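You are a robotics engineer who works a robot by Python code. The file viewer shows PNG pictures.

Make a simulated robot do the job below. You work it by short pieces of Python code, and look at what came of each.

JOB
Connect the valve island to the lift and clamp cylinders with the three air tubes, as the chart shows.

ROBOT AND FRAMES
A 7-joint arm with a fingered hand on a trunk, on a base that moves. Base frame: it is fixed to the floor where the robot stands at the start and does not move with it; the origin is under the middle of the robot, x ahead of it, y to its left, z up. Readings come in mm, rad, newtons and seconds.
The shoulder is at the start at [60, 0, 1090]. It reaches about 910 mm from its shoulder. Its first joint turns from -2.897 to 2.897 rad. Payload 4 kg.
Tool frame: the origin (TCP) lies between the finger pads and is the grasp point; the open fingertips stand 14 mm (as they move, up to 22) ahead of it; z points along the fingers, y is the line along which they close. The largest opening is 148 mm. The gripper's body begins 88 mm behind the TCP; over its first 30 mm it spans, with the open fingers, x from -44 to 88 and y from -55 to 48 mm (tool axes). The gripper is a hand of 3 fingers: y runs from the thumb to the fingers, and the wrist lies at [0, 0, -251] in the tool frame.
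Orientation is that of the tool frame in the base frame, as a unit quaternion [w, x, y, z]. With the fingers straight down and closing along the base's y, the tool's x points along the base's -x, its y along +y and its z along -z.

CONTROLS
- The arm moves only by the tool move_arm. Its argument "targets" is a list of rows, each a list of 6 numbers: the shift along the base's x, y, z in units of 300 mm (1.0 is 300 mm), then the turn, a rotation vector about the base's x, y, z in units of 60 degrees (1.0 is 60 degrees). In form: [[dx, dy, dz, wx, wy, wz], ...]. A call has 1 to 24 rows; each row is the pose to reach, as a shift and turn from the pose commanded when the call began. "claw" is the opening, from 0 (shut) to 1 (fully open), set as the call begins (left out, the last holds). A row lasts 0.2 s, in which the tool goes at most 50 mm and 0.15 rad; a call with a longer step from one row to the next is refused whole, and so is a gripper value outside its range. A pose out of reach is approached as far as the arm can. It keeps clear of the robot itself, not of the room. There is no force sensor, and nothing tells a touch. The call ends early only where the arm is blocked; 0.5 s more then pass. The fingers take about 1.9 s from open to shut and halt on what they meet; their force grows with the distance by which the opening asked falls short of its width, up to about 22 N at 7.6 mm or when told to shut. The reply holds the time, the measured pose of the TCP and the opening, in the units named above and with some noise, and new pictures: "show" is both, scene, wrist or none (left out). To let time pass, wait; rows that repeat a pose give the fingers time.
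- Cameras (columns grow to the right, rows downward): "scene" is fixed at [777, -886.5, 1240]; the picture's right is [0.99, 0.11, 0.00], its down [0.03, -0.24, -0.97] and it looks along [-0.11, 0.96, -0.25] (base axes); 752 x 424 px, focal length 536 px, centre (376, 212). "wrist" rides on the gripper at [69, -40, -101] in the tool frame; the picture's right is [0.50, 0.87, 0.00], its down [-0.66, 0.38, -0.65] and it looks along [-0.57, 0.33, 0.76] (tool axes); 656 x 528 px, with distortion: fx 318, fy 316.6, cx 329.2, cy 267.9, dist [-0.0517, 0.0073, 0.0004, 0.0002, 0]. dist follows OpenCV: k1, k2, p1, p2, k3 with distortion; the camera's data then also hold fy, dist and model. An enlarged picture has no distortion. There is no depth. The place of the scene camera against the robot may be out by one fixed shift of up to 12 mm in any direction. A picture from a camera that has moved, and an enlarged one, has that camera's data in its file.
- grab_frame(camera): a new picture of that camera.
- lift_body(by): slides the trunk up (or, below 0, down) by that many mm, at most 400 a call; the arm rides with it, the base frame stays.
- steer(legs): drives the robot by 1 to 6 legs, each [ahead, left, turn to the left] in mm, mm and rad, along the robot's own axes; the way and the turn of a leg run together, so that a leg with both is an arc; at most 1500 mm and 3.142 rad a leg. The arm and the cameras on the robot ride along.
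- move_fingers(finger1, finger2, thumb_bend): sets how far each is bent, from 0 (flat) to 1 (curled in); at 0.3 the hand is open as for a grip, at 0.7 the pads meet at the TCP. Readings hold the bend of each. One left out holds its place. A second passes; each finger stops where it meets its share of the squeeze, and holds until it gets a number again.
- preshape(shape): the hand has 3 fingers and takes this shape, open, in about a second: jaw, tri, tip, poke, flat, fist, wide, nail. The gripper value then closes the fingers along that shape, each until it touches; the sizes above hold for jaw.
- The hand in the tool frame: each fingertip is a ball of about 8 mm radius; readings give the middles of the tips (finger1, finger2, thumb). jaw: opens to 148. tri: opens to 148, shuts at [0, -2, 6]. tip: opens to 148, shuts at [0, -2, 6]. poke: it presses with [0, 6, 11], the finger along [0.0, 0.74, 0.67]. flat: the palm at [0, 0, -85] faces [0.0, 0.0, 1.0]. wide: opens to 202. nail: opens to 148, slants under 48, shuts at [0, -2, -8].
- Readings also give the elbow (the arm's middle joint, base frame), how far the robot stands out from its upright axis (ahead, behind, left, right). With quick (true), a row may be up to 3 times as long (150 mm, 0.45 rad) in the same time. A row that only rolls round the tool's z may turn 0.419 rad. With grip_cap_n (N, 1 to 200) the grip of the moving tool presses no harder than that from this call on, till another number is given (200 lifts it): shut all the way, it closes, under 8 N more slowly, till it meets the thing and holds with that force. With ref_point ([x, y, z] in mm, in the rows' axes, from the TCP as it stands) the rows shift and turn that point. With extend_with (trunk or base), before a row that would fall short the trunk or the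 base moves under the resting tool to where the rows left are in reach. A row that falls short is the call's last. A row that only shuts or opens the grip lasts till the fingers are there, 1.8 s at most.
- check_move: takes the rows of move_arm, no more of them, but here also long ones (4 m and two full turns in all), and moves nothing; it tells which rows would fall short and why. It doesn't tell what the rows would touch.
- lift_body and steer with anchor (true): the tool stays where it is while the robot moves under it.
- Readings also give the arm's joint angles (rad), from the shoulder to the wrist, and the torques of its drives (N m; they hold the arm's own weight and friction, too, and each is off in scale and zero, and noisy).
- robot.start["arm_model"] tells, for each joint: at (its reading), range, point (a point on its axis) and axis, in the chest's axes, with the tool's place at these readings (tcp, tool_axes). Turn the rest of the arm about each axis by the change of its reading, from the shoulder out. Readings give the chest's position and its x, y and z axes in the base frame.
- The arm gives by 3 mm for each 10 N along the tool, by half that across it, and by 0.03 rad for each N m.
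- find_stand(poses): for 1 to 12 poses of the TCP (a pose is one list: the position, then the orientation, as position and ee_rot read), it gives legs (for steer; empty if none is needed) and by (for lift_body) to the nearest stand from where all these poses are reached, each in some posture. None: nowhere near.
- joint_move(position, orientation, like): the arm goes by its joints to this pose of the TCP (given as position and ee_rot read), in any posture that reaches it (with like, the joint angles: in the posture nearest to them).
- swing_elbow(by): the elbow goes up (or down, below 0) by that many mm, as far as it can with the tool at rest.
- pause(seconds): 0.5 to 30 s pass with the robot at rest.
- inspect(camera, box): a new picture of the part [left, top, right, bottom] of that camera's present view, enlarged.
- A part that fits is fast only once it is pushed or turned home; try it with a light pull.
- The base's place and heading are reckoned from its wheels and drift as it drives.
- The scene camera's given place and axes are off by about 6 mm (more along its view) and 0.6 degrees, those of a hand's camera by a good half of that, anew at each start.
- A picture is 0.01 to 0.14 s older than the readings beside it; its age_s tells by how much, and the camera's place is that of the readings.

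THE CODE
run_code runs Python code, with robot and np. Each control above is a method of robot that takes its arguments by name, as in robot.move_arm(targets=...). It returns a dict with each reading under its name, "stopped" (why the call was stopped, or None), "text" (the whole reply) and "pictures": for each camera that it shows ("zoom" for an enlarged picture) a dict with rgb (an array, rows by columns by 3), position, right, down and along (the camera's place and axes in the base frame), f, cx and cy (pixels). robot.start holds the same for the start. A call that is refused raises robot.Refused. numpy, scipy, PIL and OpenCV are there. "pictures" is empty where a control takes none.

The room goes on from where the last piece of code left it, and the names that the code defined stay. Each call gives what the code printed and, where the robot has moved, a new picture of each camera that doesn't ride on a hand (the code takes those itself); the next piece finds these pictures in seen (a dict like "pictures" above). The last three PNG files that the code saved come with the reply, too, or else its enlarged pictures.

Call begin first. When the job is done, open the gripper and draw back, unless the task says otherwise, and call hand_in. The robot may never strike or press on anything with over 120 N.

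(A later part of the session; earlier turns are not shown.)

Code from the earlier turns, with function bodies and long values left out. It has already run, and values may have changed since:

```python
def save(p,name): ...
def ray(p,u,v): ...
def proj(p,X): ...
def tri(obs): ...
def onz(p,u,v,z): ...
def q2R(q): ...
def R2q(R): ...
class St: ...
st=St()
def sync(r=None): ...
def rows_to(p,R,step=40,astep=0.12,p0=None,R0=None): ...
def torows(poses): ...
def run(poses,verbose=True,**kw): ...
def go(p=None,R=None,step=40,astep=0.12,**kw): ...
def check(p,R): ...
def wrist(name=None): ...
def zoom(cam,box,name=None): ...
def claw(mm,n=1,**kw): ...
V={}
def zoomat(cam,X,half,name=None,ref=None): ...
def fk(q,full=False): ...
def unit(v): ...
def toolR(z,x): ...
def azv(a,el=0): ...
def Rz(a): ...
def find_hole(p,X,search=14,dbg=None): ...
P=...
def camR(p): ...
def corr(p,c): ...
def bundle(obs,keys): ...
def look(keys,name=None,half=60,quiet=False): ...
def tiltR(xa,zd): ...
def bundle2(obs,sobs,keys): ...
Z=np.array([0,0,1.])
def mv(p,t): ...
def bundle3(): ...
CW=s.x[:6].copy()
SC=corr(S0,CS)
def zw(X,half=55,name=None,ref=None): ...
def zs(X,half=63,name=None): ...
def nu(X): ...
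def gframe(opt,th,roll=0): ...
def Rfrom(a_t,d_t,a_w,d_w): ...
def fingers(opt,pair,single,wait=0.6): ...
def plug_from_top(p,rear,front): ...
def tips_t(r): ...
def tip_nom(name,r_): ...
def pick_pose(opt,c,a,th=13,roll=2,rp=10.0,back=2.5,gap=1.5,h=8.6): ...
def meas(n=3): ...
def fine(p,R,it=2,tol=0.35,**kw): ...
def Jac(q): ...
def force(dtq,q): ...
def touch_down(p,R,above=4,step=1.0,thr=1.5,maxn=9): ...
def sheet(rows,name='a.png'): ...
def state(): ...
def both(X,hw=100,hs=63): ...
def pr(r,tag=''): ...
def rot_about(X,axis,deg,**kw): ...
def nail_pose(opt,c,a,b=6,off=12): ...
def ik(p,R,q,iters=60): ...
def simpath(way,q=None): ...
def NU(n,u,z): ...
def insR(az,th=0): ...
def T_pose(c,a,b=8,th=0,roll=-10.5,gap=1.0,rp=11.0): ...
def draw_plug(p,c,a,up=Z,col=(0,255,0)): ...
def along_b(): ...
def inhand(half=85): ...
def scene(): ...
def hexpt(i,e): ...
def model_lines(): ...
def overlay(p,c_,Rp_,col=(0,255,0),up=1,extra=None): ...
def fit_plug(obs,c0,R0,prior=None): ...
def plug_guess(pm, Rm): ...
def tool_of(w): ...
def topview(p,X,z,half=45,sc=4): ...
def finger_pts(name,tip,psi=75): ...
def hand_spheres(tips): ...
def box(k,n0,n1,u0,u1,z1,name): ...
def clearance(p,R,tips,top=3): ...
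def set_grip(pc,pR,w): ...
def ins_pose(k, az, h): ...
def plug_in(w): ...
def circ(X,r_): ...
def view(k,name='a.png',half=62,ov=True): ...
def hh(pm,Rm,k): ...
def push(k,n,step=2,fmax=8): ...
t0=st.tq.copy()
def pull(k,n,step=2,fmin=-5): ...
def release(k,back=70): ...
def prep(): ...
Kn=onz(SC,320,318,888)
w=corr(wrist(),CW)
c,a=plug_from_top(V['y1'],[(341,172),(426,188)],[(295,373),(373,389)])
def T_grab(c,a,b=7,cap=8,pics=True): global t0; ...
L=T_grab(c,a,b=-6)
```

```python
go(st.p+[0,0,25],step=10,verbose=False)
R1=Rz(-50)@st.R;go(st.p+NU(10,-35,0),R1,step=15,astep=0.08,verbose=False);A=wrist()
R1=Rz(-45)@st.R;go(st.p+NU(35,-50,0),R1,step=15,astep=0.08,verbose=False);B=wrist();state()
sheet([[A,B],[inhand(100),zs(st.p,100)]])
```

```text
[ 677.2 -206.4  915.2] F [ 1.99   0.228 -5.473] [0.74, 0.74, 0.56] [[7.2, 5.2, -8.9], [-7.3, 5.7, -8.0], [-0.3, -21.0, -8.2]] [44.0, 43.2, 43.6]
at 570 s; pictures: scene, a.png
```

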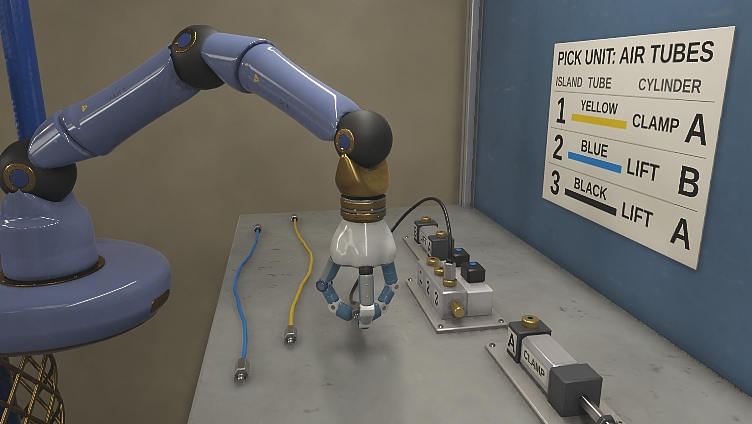

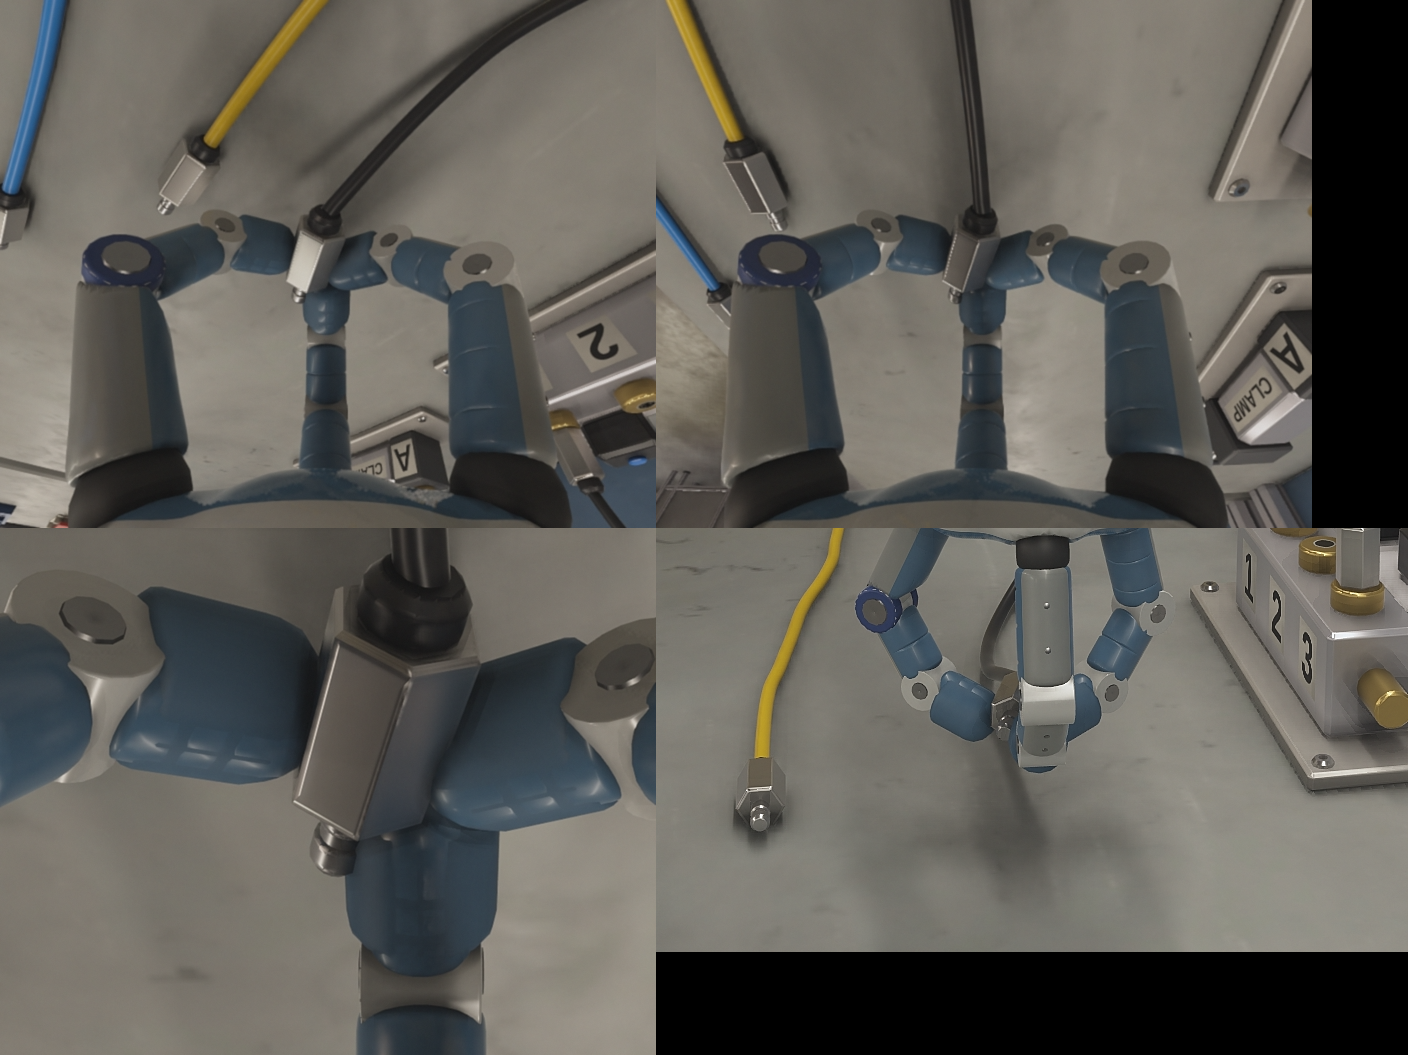

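```python
go(st.p-[0,0,33],step=8,verbose=False);state()
pr(claw(40,grip_cap_n=200))
go(st.p+[0,0,55],step=15,verbose=False)
prep()
c=st.p+st.R@np.array([5,-9,0]);c[2]=888
w=corr(wrist(),CW);V['y1']=zw(c,65,'b.png',w);V['ys']=zs(c,63);sheet([[w,V['ys']]])
```

```text
[ 677.1  -206.3   882.45] F [ 2.39   0.168 -6.115] [0.74, 0.74, 0.56] [[7.2, 5.2, -8.9], [-7.3, 5.7, -8.0], [-0.3, -21.0, -8.2]] [11.3, 10.4, 10.9]
 573.7 nail 40.7 [0.64, 0.64, 0.51] [[23.9, 13.7, -9.2], [-23.4, 13.9, -7.8], [0.1, -30.4, -8.1]]
 580.3 nail 8.3 [0.74, 0.73, 0.61] [[8.8, 4.8, -8.7], [-9.2, 5.4, -8.9], [0.2, -11.5, -8.8]]
 584.1 fingers 28.5 [0.73, 0.73, 0.44] [[9.7, 5.6, -8.0], [-9.7, 6.1, -7.2], [-0.1, -36.2, -3.4]]
at 584 s; pictures: scene, b.png, a.png
```

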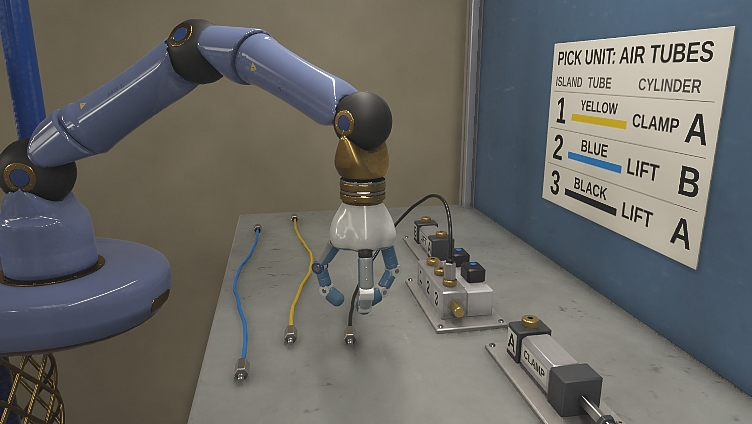

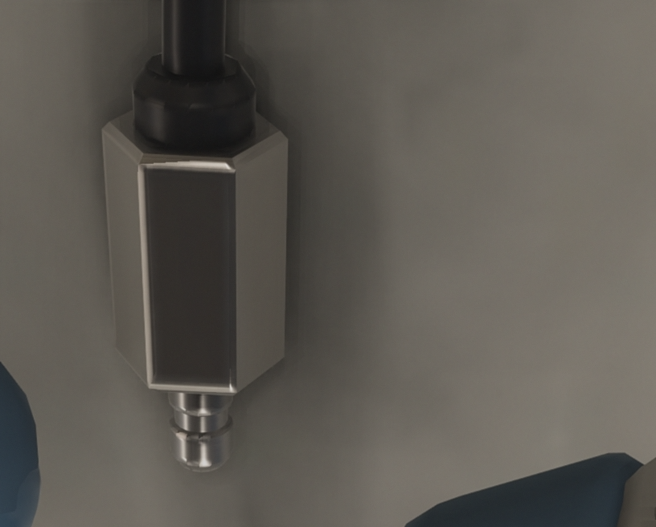

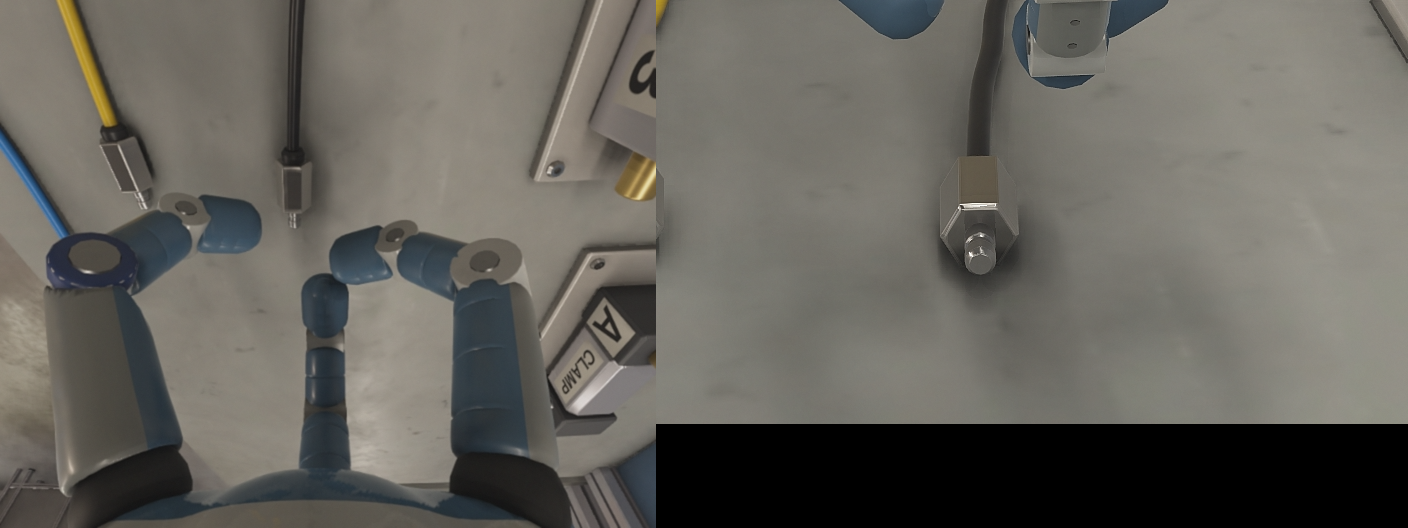

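```python
c,a=plug_from_top(V['y1'],[(139,166),(237,168)],[(148,390),(238,393)])
L=T_grab(c,a,b=6.5);sheet(L)
def pitchR(az_x,pitch):
    # tool x at base azimuth az_x when level; pitch raises tool z toward that azimuth
    z=azv(az_x,-90+pitch);return toolR(z,azv(az_x,pitch))
xa=np.degrees(np.arctan2(st.R[1,0],st.R[0,0]));print(xa)
way=[(NU(560,-380,1000),pitchR(90,10)),(NU(540,-250,1060),pitchR(50,30)),(NU(560,-130,1080),pitchR(10,50)),(NU(660,-70,1070),pitchR(-20,70)),(P['lA']+[0,0,95],pitchR(-28,90)),(P['lA']+[0,0,22],pitchR(-28,90))]
simpath(way);
```

```text
plug c [ 657.006 -199.155  888.   ] az -79.8 len 24.8 w 9.4 9.6
fine [ 663.1 -190.7  890.5] err [-2.307  0.342 -0.328] rot err [-0.185 -0.016  0.071] q [-0.182, 0.976, -0.653, 1.237, 0.508, 1.21, -0.656]
fine [ 665.4 -190.5  884.5] err [-0.007  0.542  0.672] rot err [-0.185 -0.016  0.071] q [-0.178, 0.988, -0.648, 1.232, 0.511, 1.203, -0.654]
touch [ 666.3 -190.2  879.9] [ 0.893  0.842 -0.928] [ 0.395 -0.106  2.359] [7.1, 6.4, 8.5]
b 7.198676296308164
 600.5 nail 17.5 [0.73, 0.73, 0.54] [[9.7, 5.6, -8.0], [-9.7, 6.1, -7.2], [-0.1, -24.1, -8.0]]
[ 666.  -190.1  879.7] F [-0.607  0.291  2.146] [0.73, 0.73, 0.54] [[9.4, 5.8, -7.4], [-8.6, 6.2, -8.4], [-0.1, -24.1, -8.0]] [6.3, 7.3, 10.6]
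[ 666.45 -190.6   879.3 ] F [-1.534  0.292  2.764] [0.74, 0.74, 0.54] [[7.7, 6.5, -8.8], [-8.6, 6.2, -8.4], [-0.1, -24.1, -8.0]] [8.0, 7.6, 7.6]
 604.2 nail 13.9 [0.74, 0.74, 0.55] [[6.8, 4.5, -8.9], [-6.6, 4.9, -8.3], [-0.1, -21.8, -8.4]]
[ 666.5 -190.6  879.4] F [-1.186  0.369  3.058] [0.74, 0.74, 0.55] [[6.8, 4.5, -8.9], [-6.6, 4.9, -8.3], [-0.1, -21.8, -8.4]] [8.2, 7.7, 8.1]
[ 667.  -191.5  891.7] F [-1.276  0.343  1.734] [0.74, 0.74, 0.55] [[7.8, 5.4, -8.0], [-6.6, 5.0, -7.8], [-0.1, -21.8, -8.4]] [19.6, 19.4, 20.4]
100.18174538768424
[ 647. -199. 1000.] [-0.09  0.73 -0.65  1.31  0.59  1.34 -0.62] err 0.0 elbow [ 373.  -83. 1321.]
[ 590.  -80. 1060.] [-0.41  0.25 -0.73  1.93  0.81  0.98 -0.05] err 0.0 elbow [ 234.  -64. 1410.]
[ 573.   40. 1080.] [ 0.55 -0.13  0.84  2.38  0.92 -0.03  0.79] err 0.4 elbow [ 124.  -52. 1427.]
[ 651.  127. 1070.] [-0.03  0.68  0.95  1.96  1.21 -1.45  0.69] err 0.3 elbow [ 351.  -49. 1340.]
[ 784.  141. 1040.] [-0.3   1.09  0.61  1.37  0.88 -1.58  0.67] err 0.0 elbow [ 417.   29. 1219.]
[784. 141. 967.] [-0.34  1.24  0.55  1.3   0.84 -1.59  0.76] err 0.0 elbow [ 428.   43. 1170.]
at 607 s; pictures: scene, a.png
```

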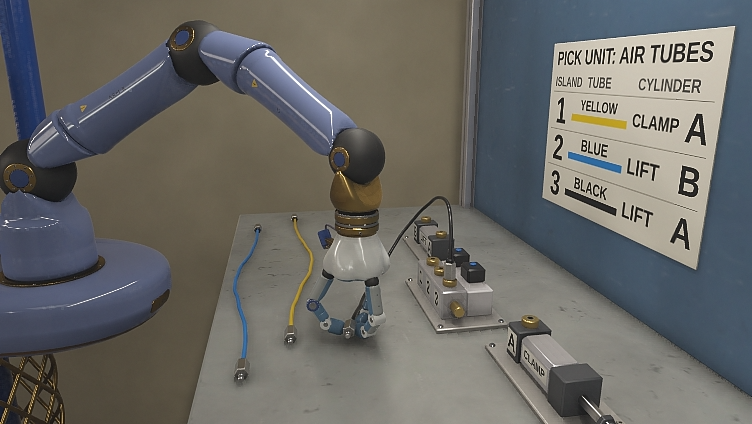

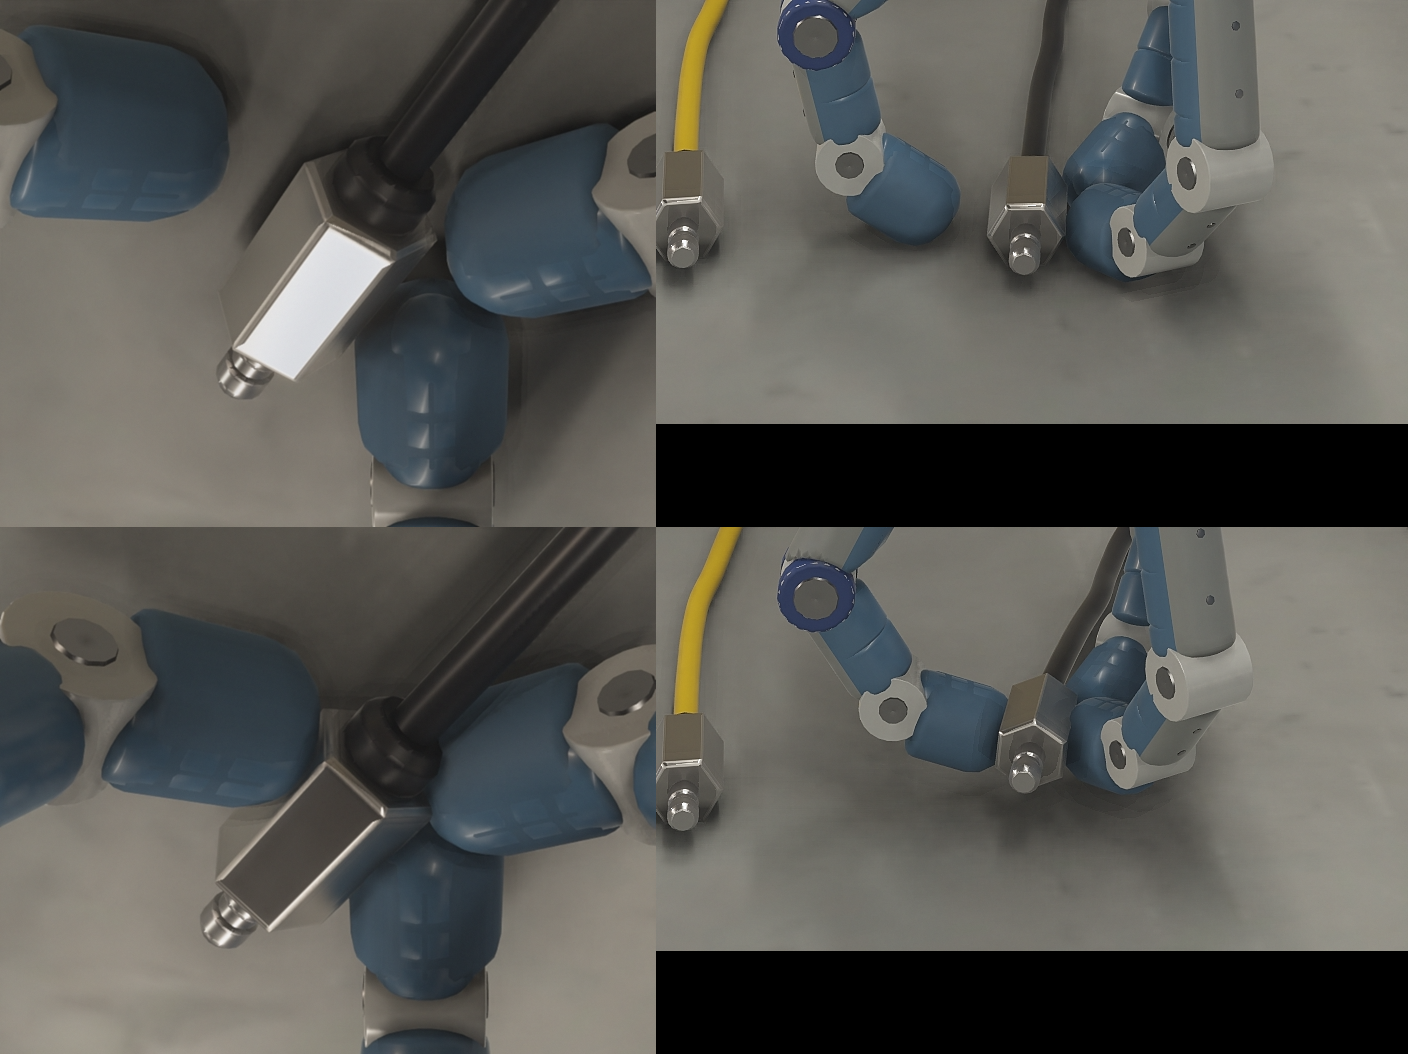

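```python
print(robot.check_move(targets=torows([(np.array(p,float),R) for p,R in way]))['text'])
L=[]
for p,R in way[:3]:
    go(p,R,step=15,astep=0.07);L.append(scene())
sheet([L[:2],[L[2],wrist()]])
```

```text
every row is in reach
fingertips at the last pose, as now bent (base frame): [[774.0, 139.0, 974.0], [774.0, 139.0, 960.0], [786.0, 163.0, 967.0]]
t 609.1 pos [646.0, -198.8, 1002.1] err [-0.96  -0.197  2.1  ] ea 0.005 open 12.5 q [-0.105, 0.728, -0.661, 1.319, 0.595, 1.339, -0.62]
t 612.0 pos [589.4, -80.7, 1060.1] err [-0.23  -0.475  0.1  ] ea 0.008 open 8.7 q [-0.417, 0.243, -0.744, 1.932, 0.808, 0.974, -0.058]
t 616.1 pos [572.2, 39.6, 1081.5] err [-1.273 -0.752  1.5  ] ea 0.005 open 8.1 q [0.56, -0.136, 0.848, 2.382, 0.723, -0.024, 0.993]
at 616 s; pictures: scene, a.png
```

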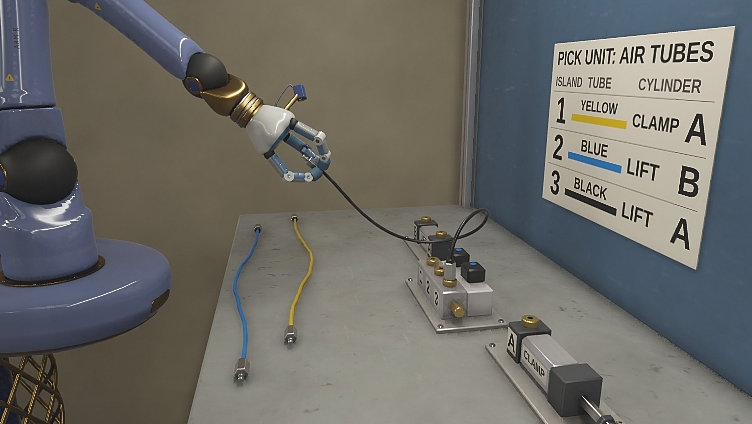

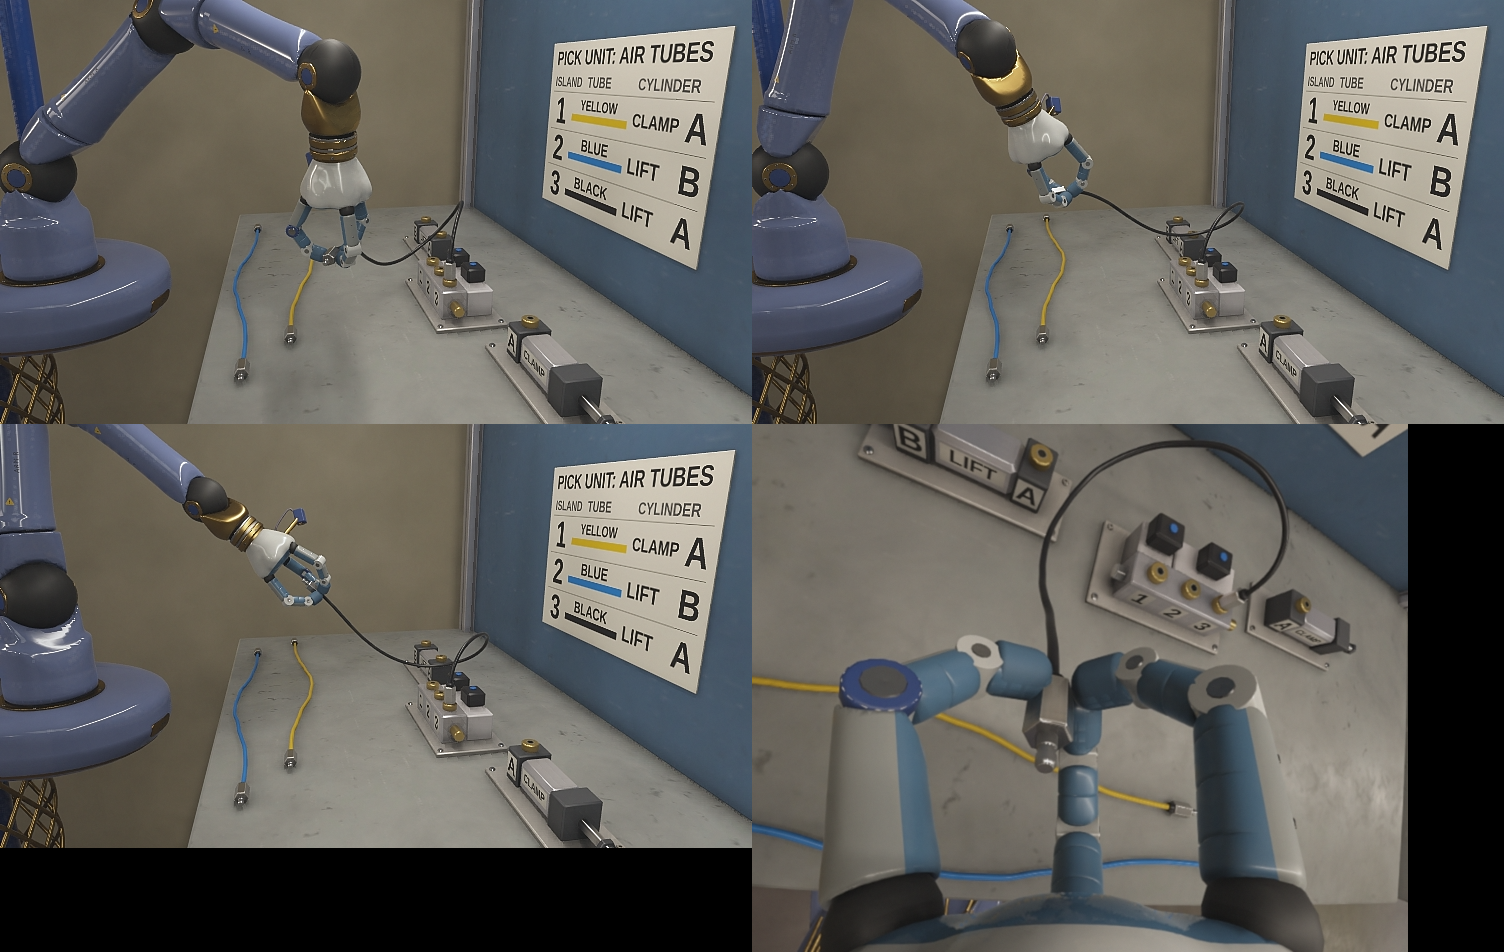

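```python
state();A=inhand(100);B=zs(st.p,63)
go(NU(560,-200,1020),pitchR(35,25),step=12,astep=0.06);C=inhand(100);D=zs(st.p,100)
go(NU(570,-250,950),pitchR(50,0),step=12,astep=0.06);E=inhand(100);F_=zs(st.p,100);state()
sheet([[A,B],[C,D],[E,F_]])
```

```text
[ 572.2   39.7 1081.6] F [-66.973 -19.207  49.848] [0.74, 0.74, 0.57] [[5.8, 2.7, -7.9], [-7.1, 5.0, -7.2], [-0.2, -19.6, -8.2]] [211.1, 200.8, 206.7]
t 619.9 pos [594.9, -26.2, 1019.1] err [ 0.85   0.355 -0.9  ] ea 0.008 open 8.1 q [0.572, 0.239, 0.639, 2.019, 0.18, 0.569, 0.845]
t 622.1 pos [616.5, -72.7, 950.0] err [-1.805 -1.293  0.   ] ea 0.003 open 8.1 q [0.286, 0.586, 0.431, 1.635, -0.281, 0.983, 0.935]
[616.7 -72.4 950. ] F [-4.048 -5.805  5.795] [0.74, 0.74, 0.57] [[5.8, 2.7, -7.9], [-7.1, 5.0, -7.2], [-0.2, -19.6, -8.2]] [77.9, 77.2, 78.1]
at 623 s; pictures: scene, a.png
```

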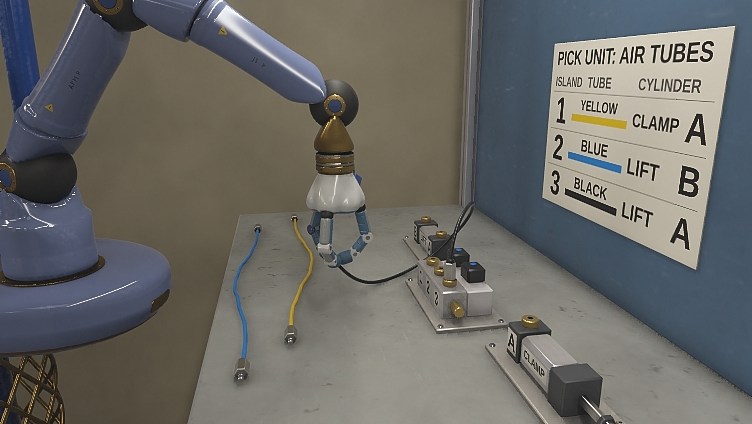

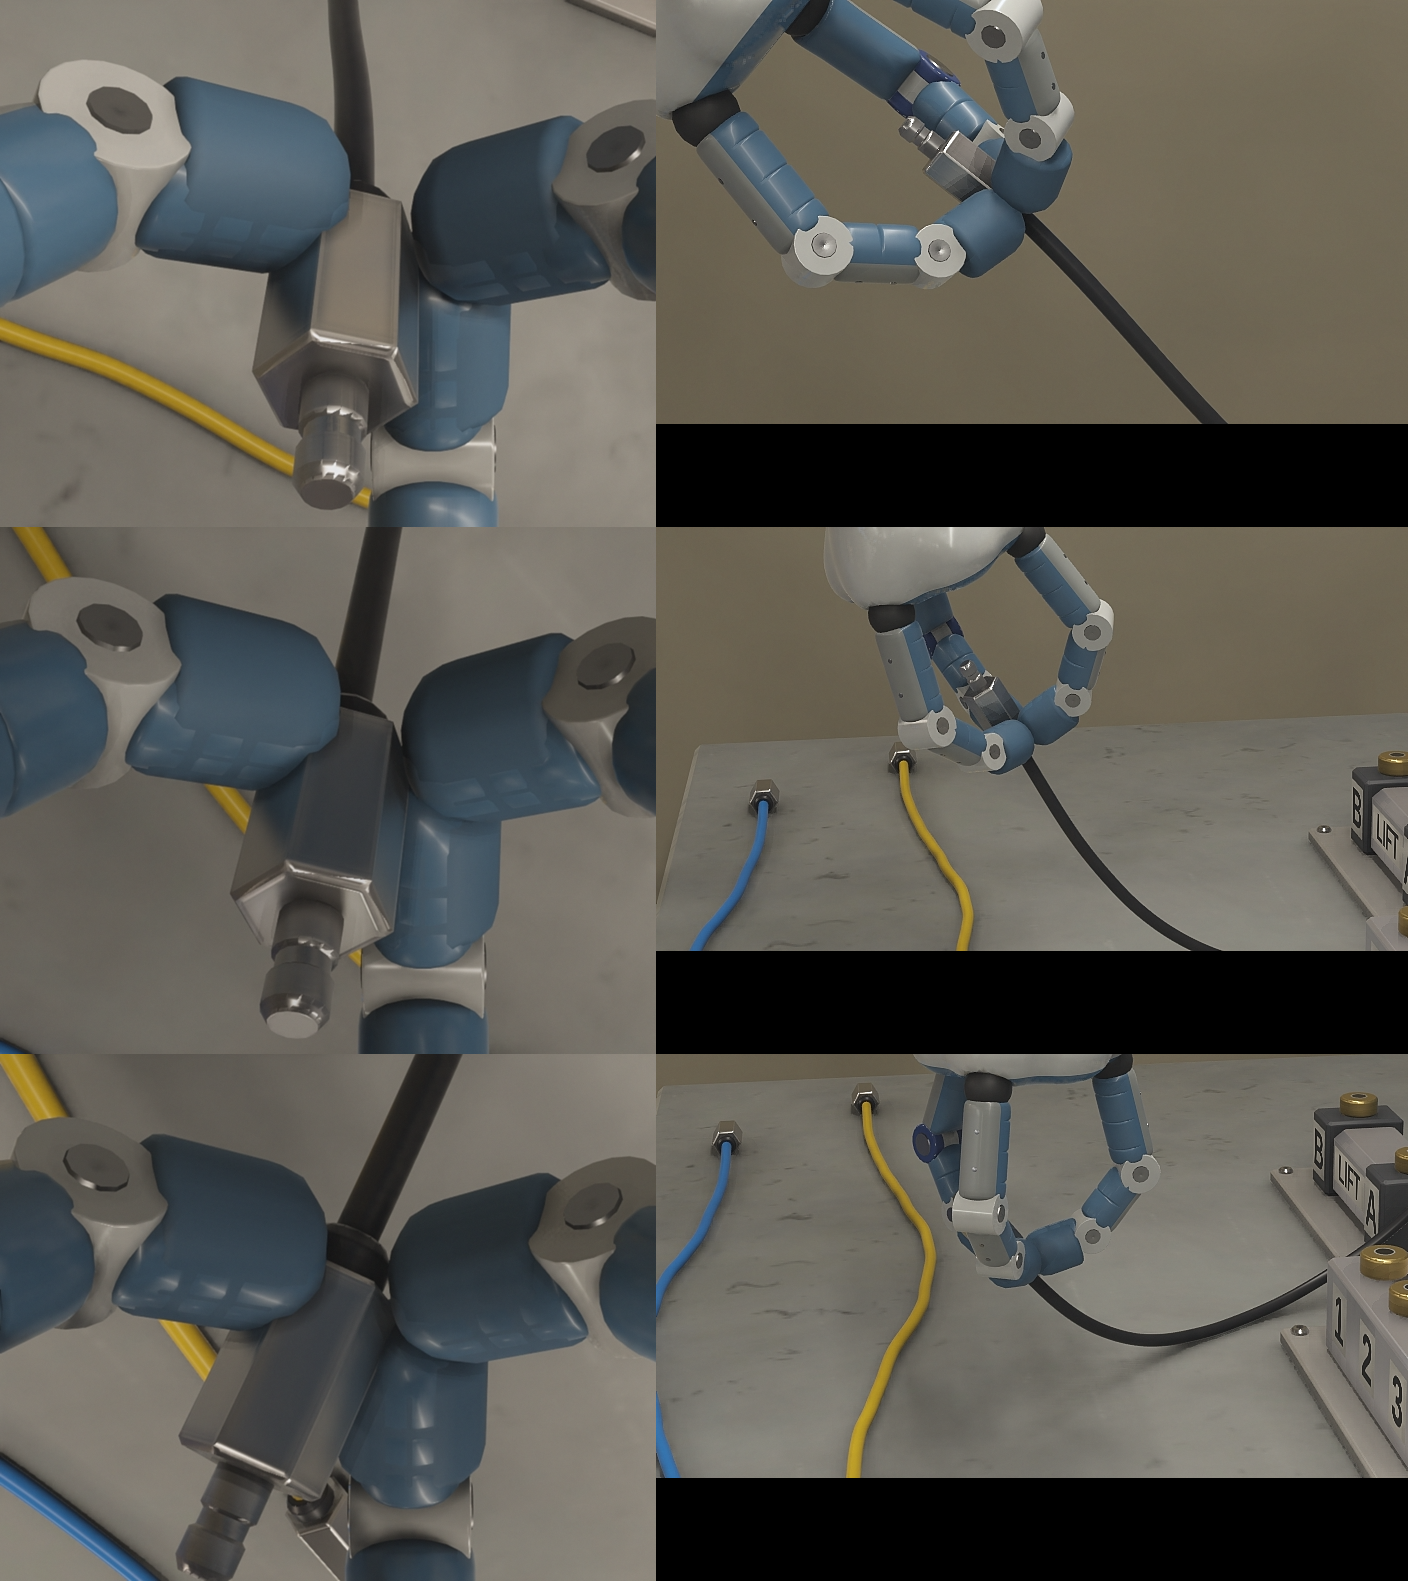

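```python
go(NU(585,-260,915),st.R,step=10,verbose=False);A=inhand(100)
go(NU(590,-262,884),st.R,step=6,verbose=False);state();B=inhand(100)
pr(claw(44,grip_cap_n=200));C=inhand(100)
go(st.p+[0,0,55],step=15,verbose=False)
prep()
c=st.p+st.R@np.array([-8,-9,0]);c[2]=888
w=corr(wrist(),CW);V['y1']=zw(c,65,'b.png',w);V['ys']=zs(c,63);sheet([[A,B],[w,V['ys']]])
```

```text
[640.  -77.1 884.2] F [-1.921 -5.346  2.48 ] [0.74, 0.74, 0.57] [[5.8, 2.7, -7.9], [-7.1, 5.0, -7.2], [-0.2, -19.6, -8.2]] [12.1, 11.4, 12.3]
 629.3 nail 46.2 [0.62, 0.62, 0.51] [[26.1, 14.6, -8.2], [-25.2, 15.0, -8.2], [-0.2, -30.3, -8.7]]
 634.9 nail 9.1 [0.74, 0.74, 0.61] [[8.1, 5.6, -9.9], [-8.8, 4.4, -9.9], [0.3, -12.6, -9.1]]
 638.6 fingers 29.4 [0.73, 0.73, 0.43] [[10.8, 6.2, -8.2], [-9.7, 6.3, -7.7], [1.0, -36.4, -3.0]]
at 639 s; pictures: scene, b.png, a.png
```

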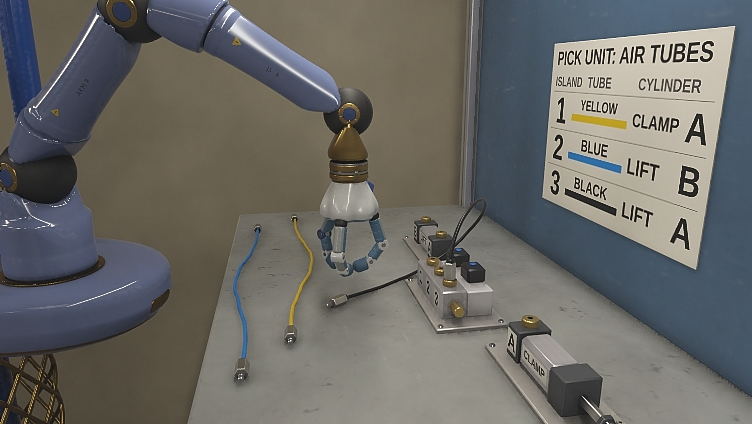

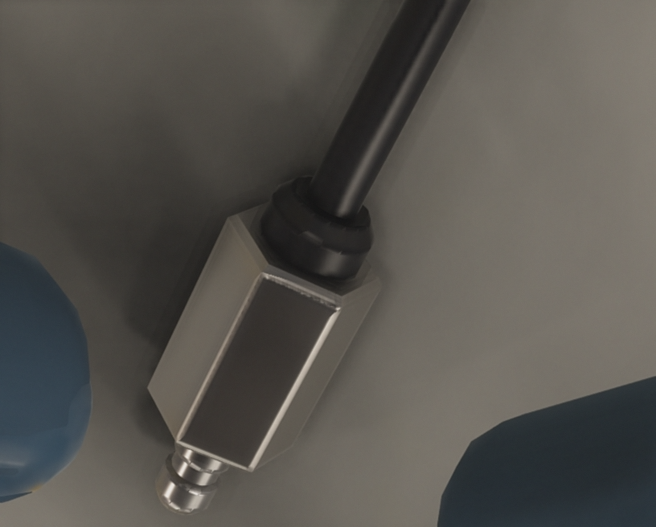

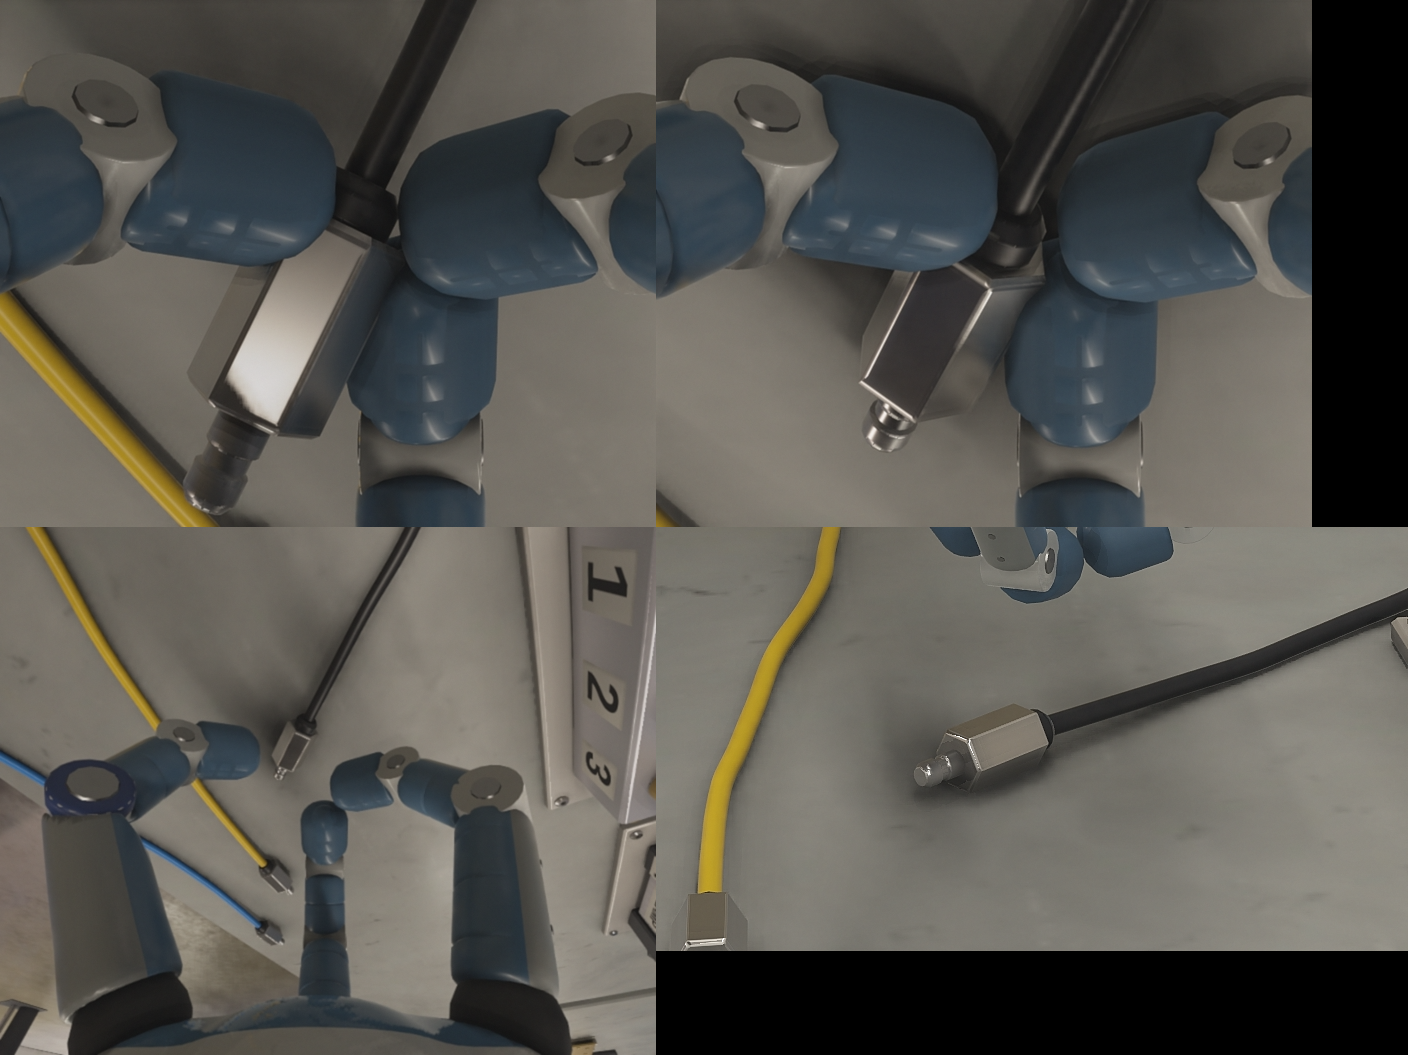

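```python
c,a=plug_from_top(V['y1'],[(261,275),(342,308)],[(175,443),(252,471)])
L=T_grab(c,a,b=1.8)
pr(claw(0,grip_cap_n=14));state();A=inhand(100)
pr(claw(0,grip_cap_n=200));state();B=inhand(100)
sheet(L+[[A,B]])
```

```text
plug c [619.273 -85.168 888.   ] az -127.5 len 24.4 w 9.3 9.4
fine [628.7  -90.1  890.85] err [ 0.634 -0.451  0.022] rot err [-0.231  0.017 -0.01 ] q [0.333, 0.784, 0.44, 1.515, -0.274, 1.011, 0.817]
fine [628.75 -90.5  881.9 ] err [ 0.684 -0.851 -1.928] rot err [-0.231  0.017 -0.01 ] q [0.332, 0.796, 0.435, 1.517, -0.279, 0.997, 0.815]
touch [629.75 -90.4  880.05] [ 1.684 -0.751 -0.778] [ 0.593 -0.315  1.867] [7.4, 7.0, 9.2]
b 2.2251095838161414
 651.6 nail 17.2 [0.73, 0.73, 0.55] [[10.8, 6.2, -8.2], [-9.7, 6.3, -7.7], [-0.1, -23.6, -6.7]]
[629.4  -90.   880.05] F [0.092 0.342 0.635] [0.73, 0.73, 0.54] [[8.6, 6.8, -7.6], [-9.0, 5.8, -9.0], [-0.1, -23.6, -6.7]] [6.7, 8.3, 9.5]
[628.6 -90.5 879.9] F [-0.713  0.797  4.911] [0.73, 0.73, 0.54] [[8.6, 6.8, -7.6], [-9.3, 6.7, -7.7], [-0.1, -23.8, -7.7]] [7.4, 7.5, 7.9]
 655.0 nail 16.2 [0.74, 0.74, 0.54] [[6.9, 6.4, -9.1], [-7.1, 5.8, -9.7], [-0.1, -23.8, -7.7]]
[628.6 -90.5 879.6] F [-0.862  0.702  4.158] [0.74, 0.74, 0.54] [[7.2, 4.9, -9.1], [-7.4, 5.1, -10.3], [-0.1, -23.8, -7.7]] [8.6, 9.8, 7.6]
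[628.8 -89.1 890.8] F [-0.833  0.181  1.509] [0.74, 0.74, 0.55] [[6.8, 4.1, -9.0], [-6.9, 5.0, -8.9], [-0.3, -22.6, -7.3]] [19.8, 19.6, 18.4]
 658.5 nail 11.8 [0.75, 0.75, 0.55] [[6.1, 4.6, -8.6], [-6.1, 4.5, -9.2], [0.0, -22.9, -7.6]]
[628.85 -89.1  890.75] F [-0.8    0.172  1.474] [0.75, 0.75, 0.55] [[6.0, 5.8, -9.6], [-6.1, 4.5, -9.2], [0.2, -21.3, -8.2]] [20.3, 19.9, 19.2]
 660.3 nail 11.4 [0.75, 0.75, 0.55] [[5.2, 5.7, -9.0], [-6.1, 4.5, -9.2], [0.2, -21.3, -8.2]]
[628.9 -89.1 890.7] F [-0.943  0.172  1.473] [0.75, 0.75, 0.55] [[5.2, 5.7, -9.0], [-6.1, 4.5, -9.2], [0.2, -21.3, -8.2]] [19.6, 19.8, 19.2]
at 661 s; pictures: scene, a.png
```

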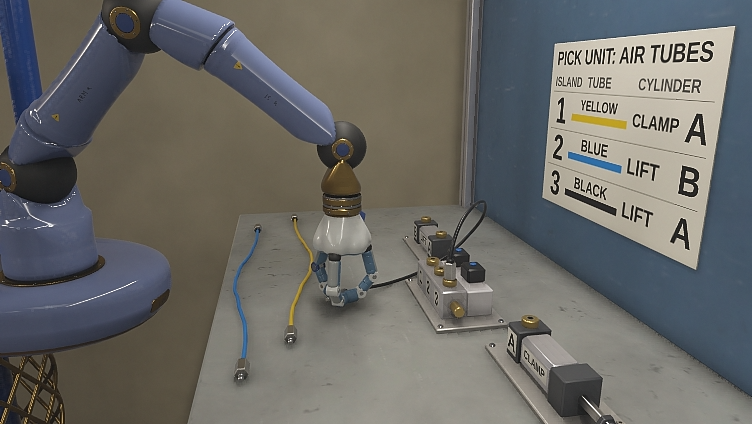

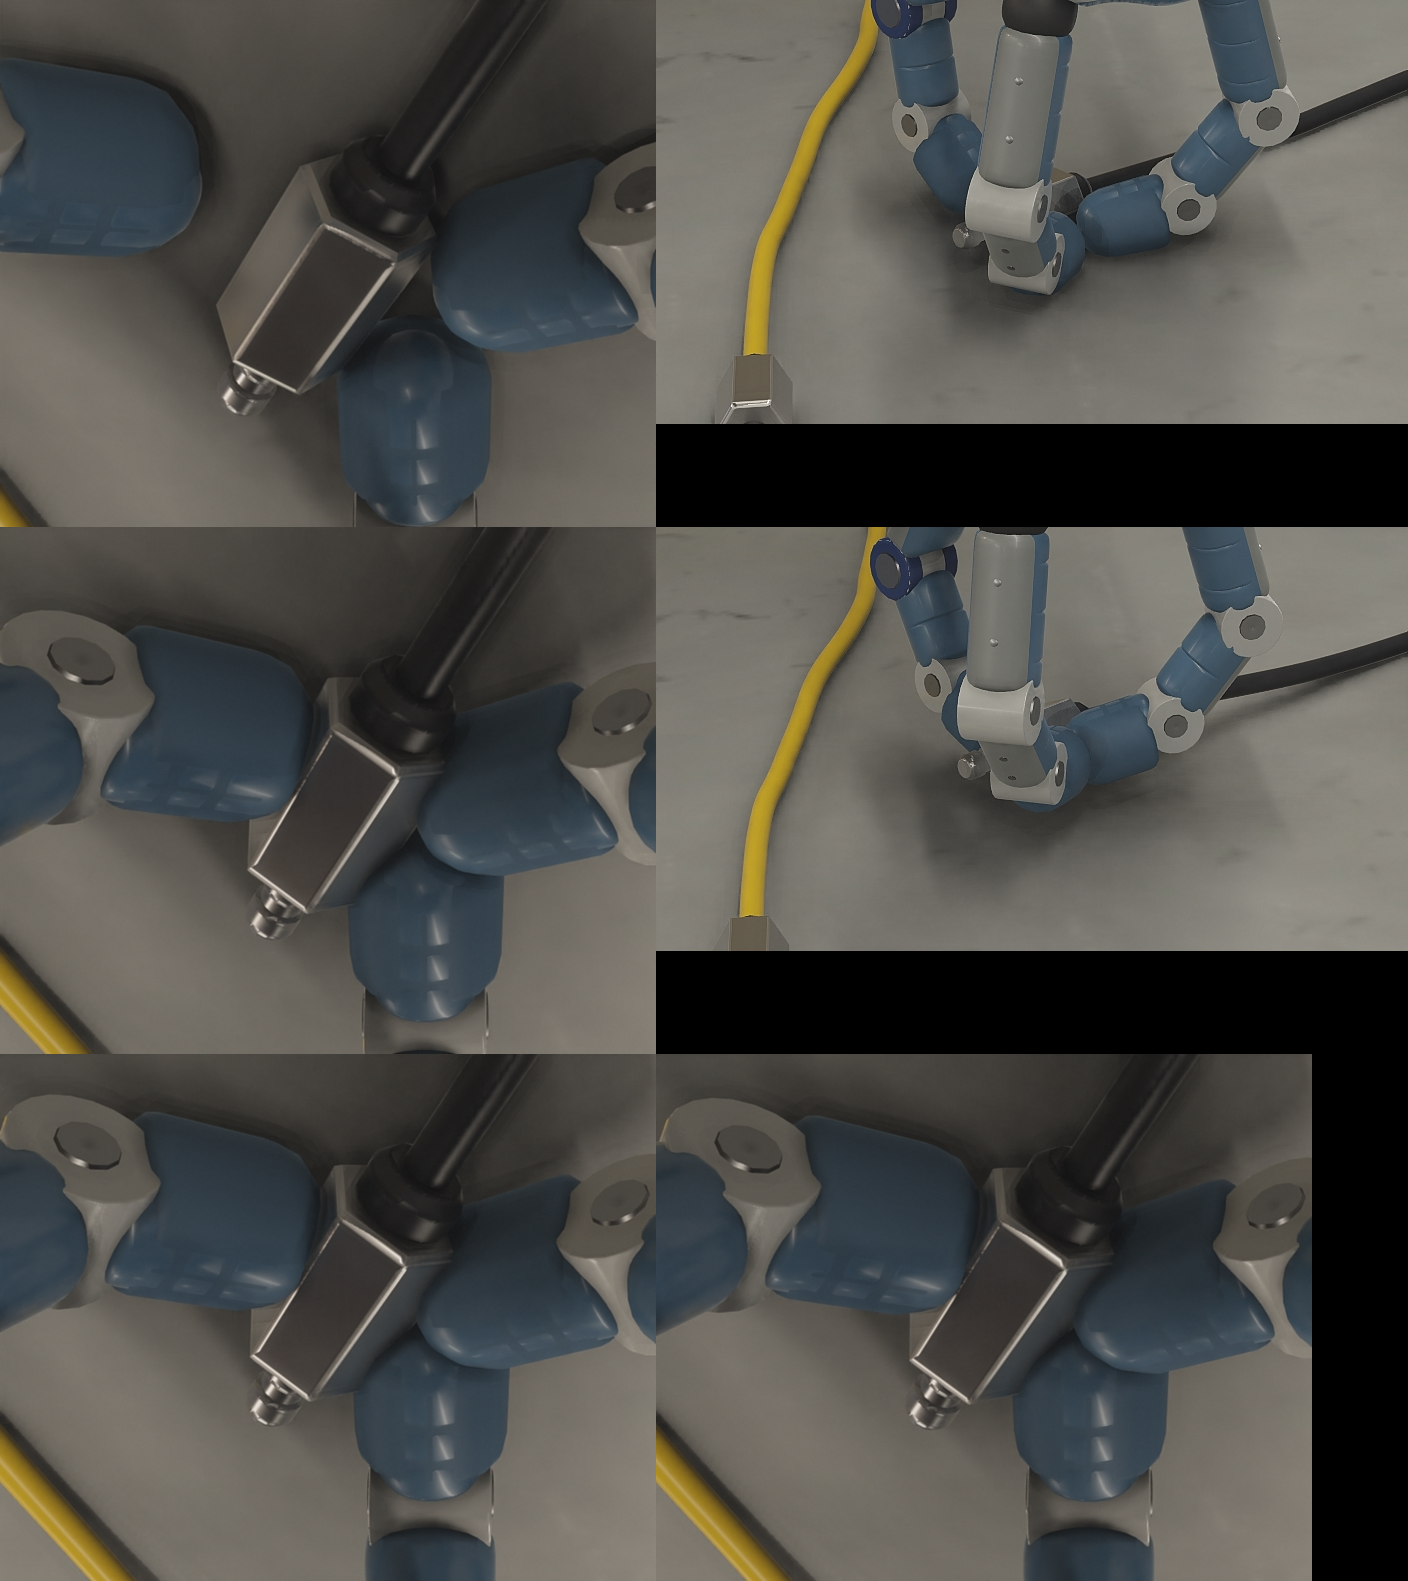

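```python
way=[(NU(600,-230,980),pitchR(50,25)),(NU(630,-160,1040),pitchR(42,55)),(NU(700,-110,1060),pitchR(34,80))]
simpath(way+[(P['lA']+[0,0,80],pitchR(32,90)),(P['lA']+[0,0,17],pitchR(32,90))])
L=[]
for p,R in way:
    go(p,R,step=12,astep=0.06);L.append([inhand(100),scene()])
sheet(L)
```

```text
[641. -43. 980.] [0.63 0.53 0.7  1.81 0.02 0.64 0.64] err 0.0 elbow [ 295. -180. 1367.]
[ 649.   32. 1040.] [1.07 0.68 1.29 2.13 0.37 0.04 0.35] err 0.1 elbow [ 262. -263. 1345.]
[ 701.  101. 1060.] [ 0.9   1.25  1.42  2.16  0.07 -0.61  0.27] err 0.1 elbow [ 353. -316. 1192.]
[ 784.  141. 1025.] [ 0.68  1.58  1.4   1.83 -0.29 -0.62  0.28] err 0.1 elbow [ 410. -270. 1079.]
[784. 141. 962.] [ 0.68  1.74  1.35  1.78 -0.48 -0.6   0.32] err 0.0 elbow [ 406. -265. 1027.]
t 663.5 pos [640.2, -44.1, 981.3] err [-0.901 -0.628  1.3  ] ea 0.008 open 11.4 q [0.621, 0.518, 0.691, 1.813, 0.031, 0.639, 0.625]
t 666.0 pos [647.7, 31.0, 1040.9] err [-1.499 -1.254  0.9  ] ea 0.003 open 11.4 q [1.077, 0.684, 1.292, 2.133, 0.375, 0.045, 0.346]
t 668.1 pos [699.8, 100.9, 1060.2] err [-1.61   0.279  0.2  ] ea 0.008 open 11.4 q [0.906, 1.234, 1.417, 2.164, 0.061, -0.597, 0.293]
at 669 s; pictures: scene, a.png
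```

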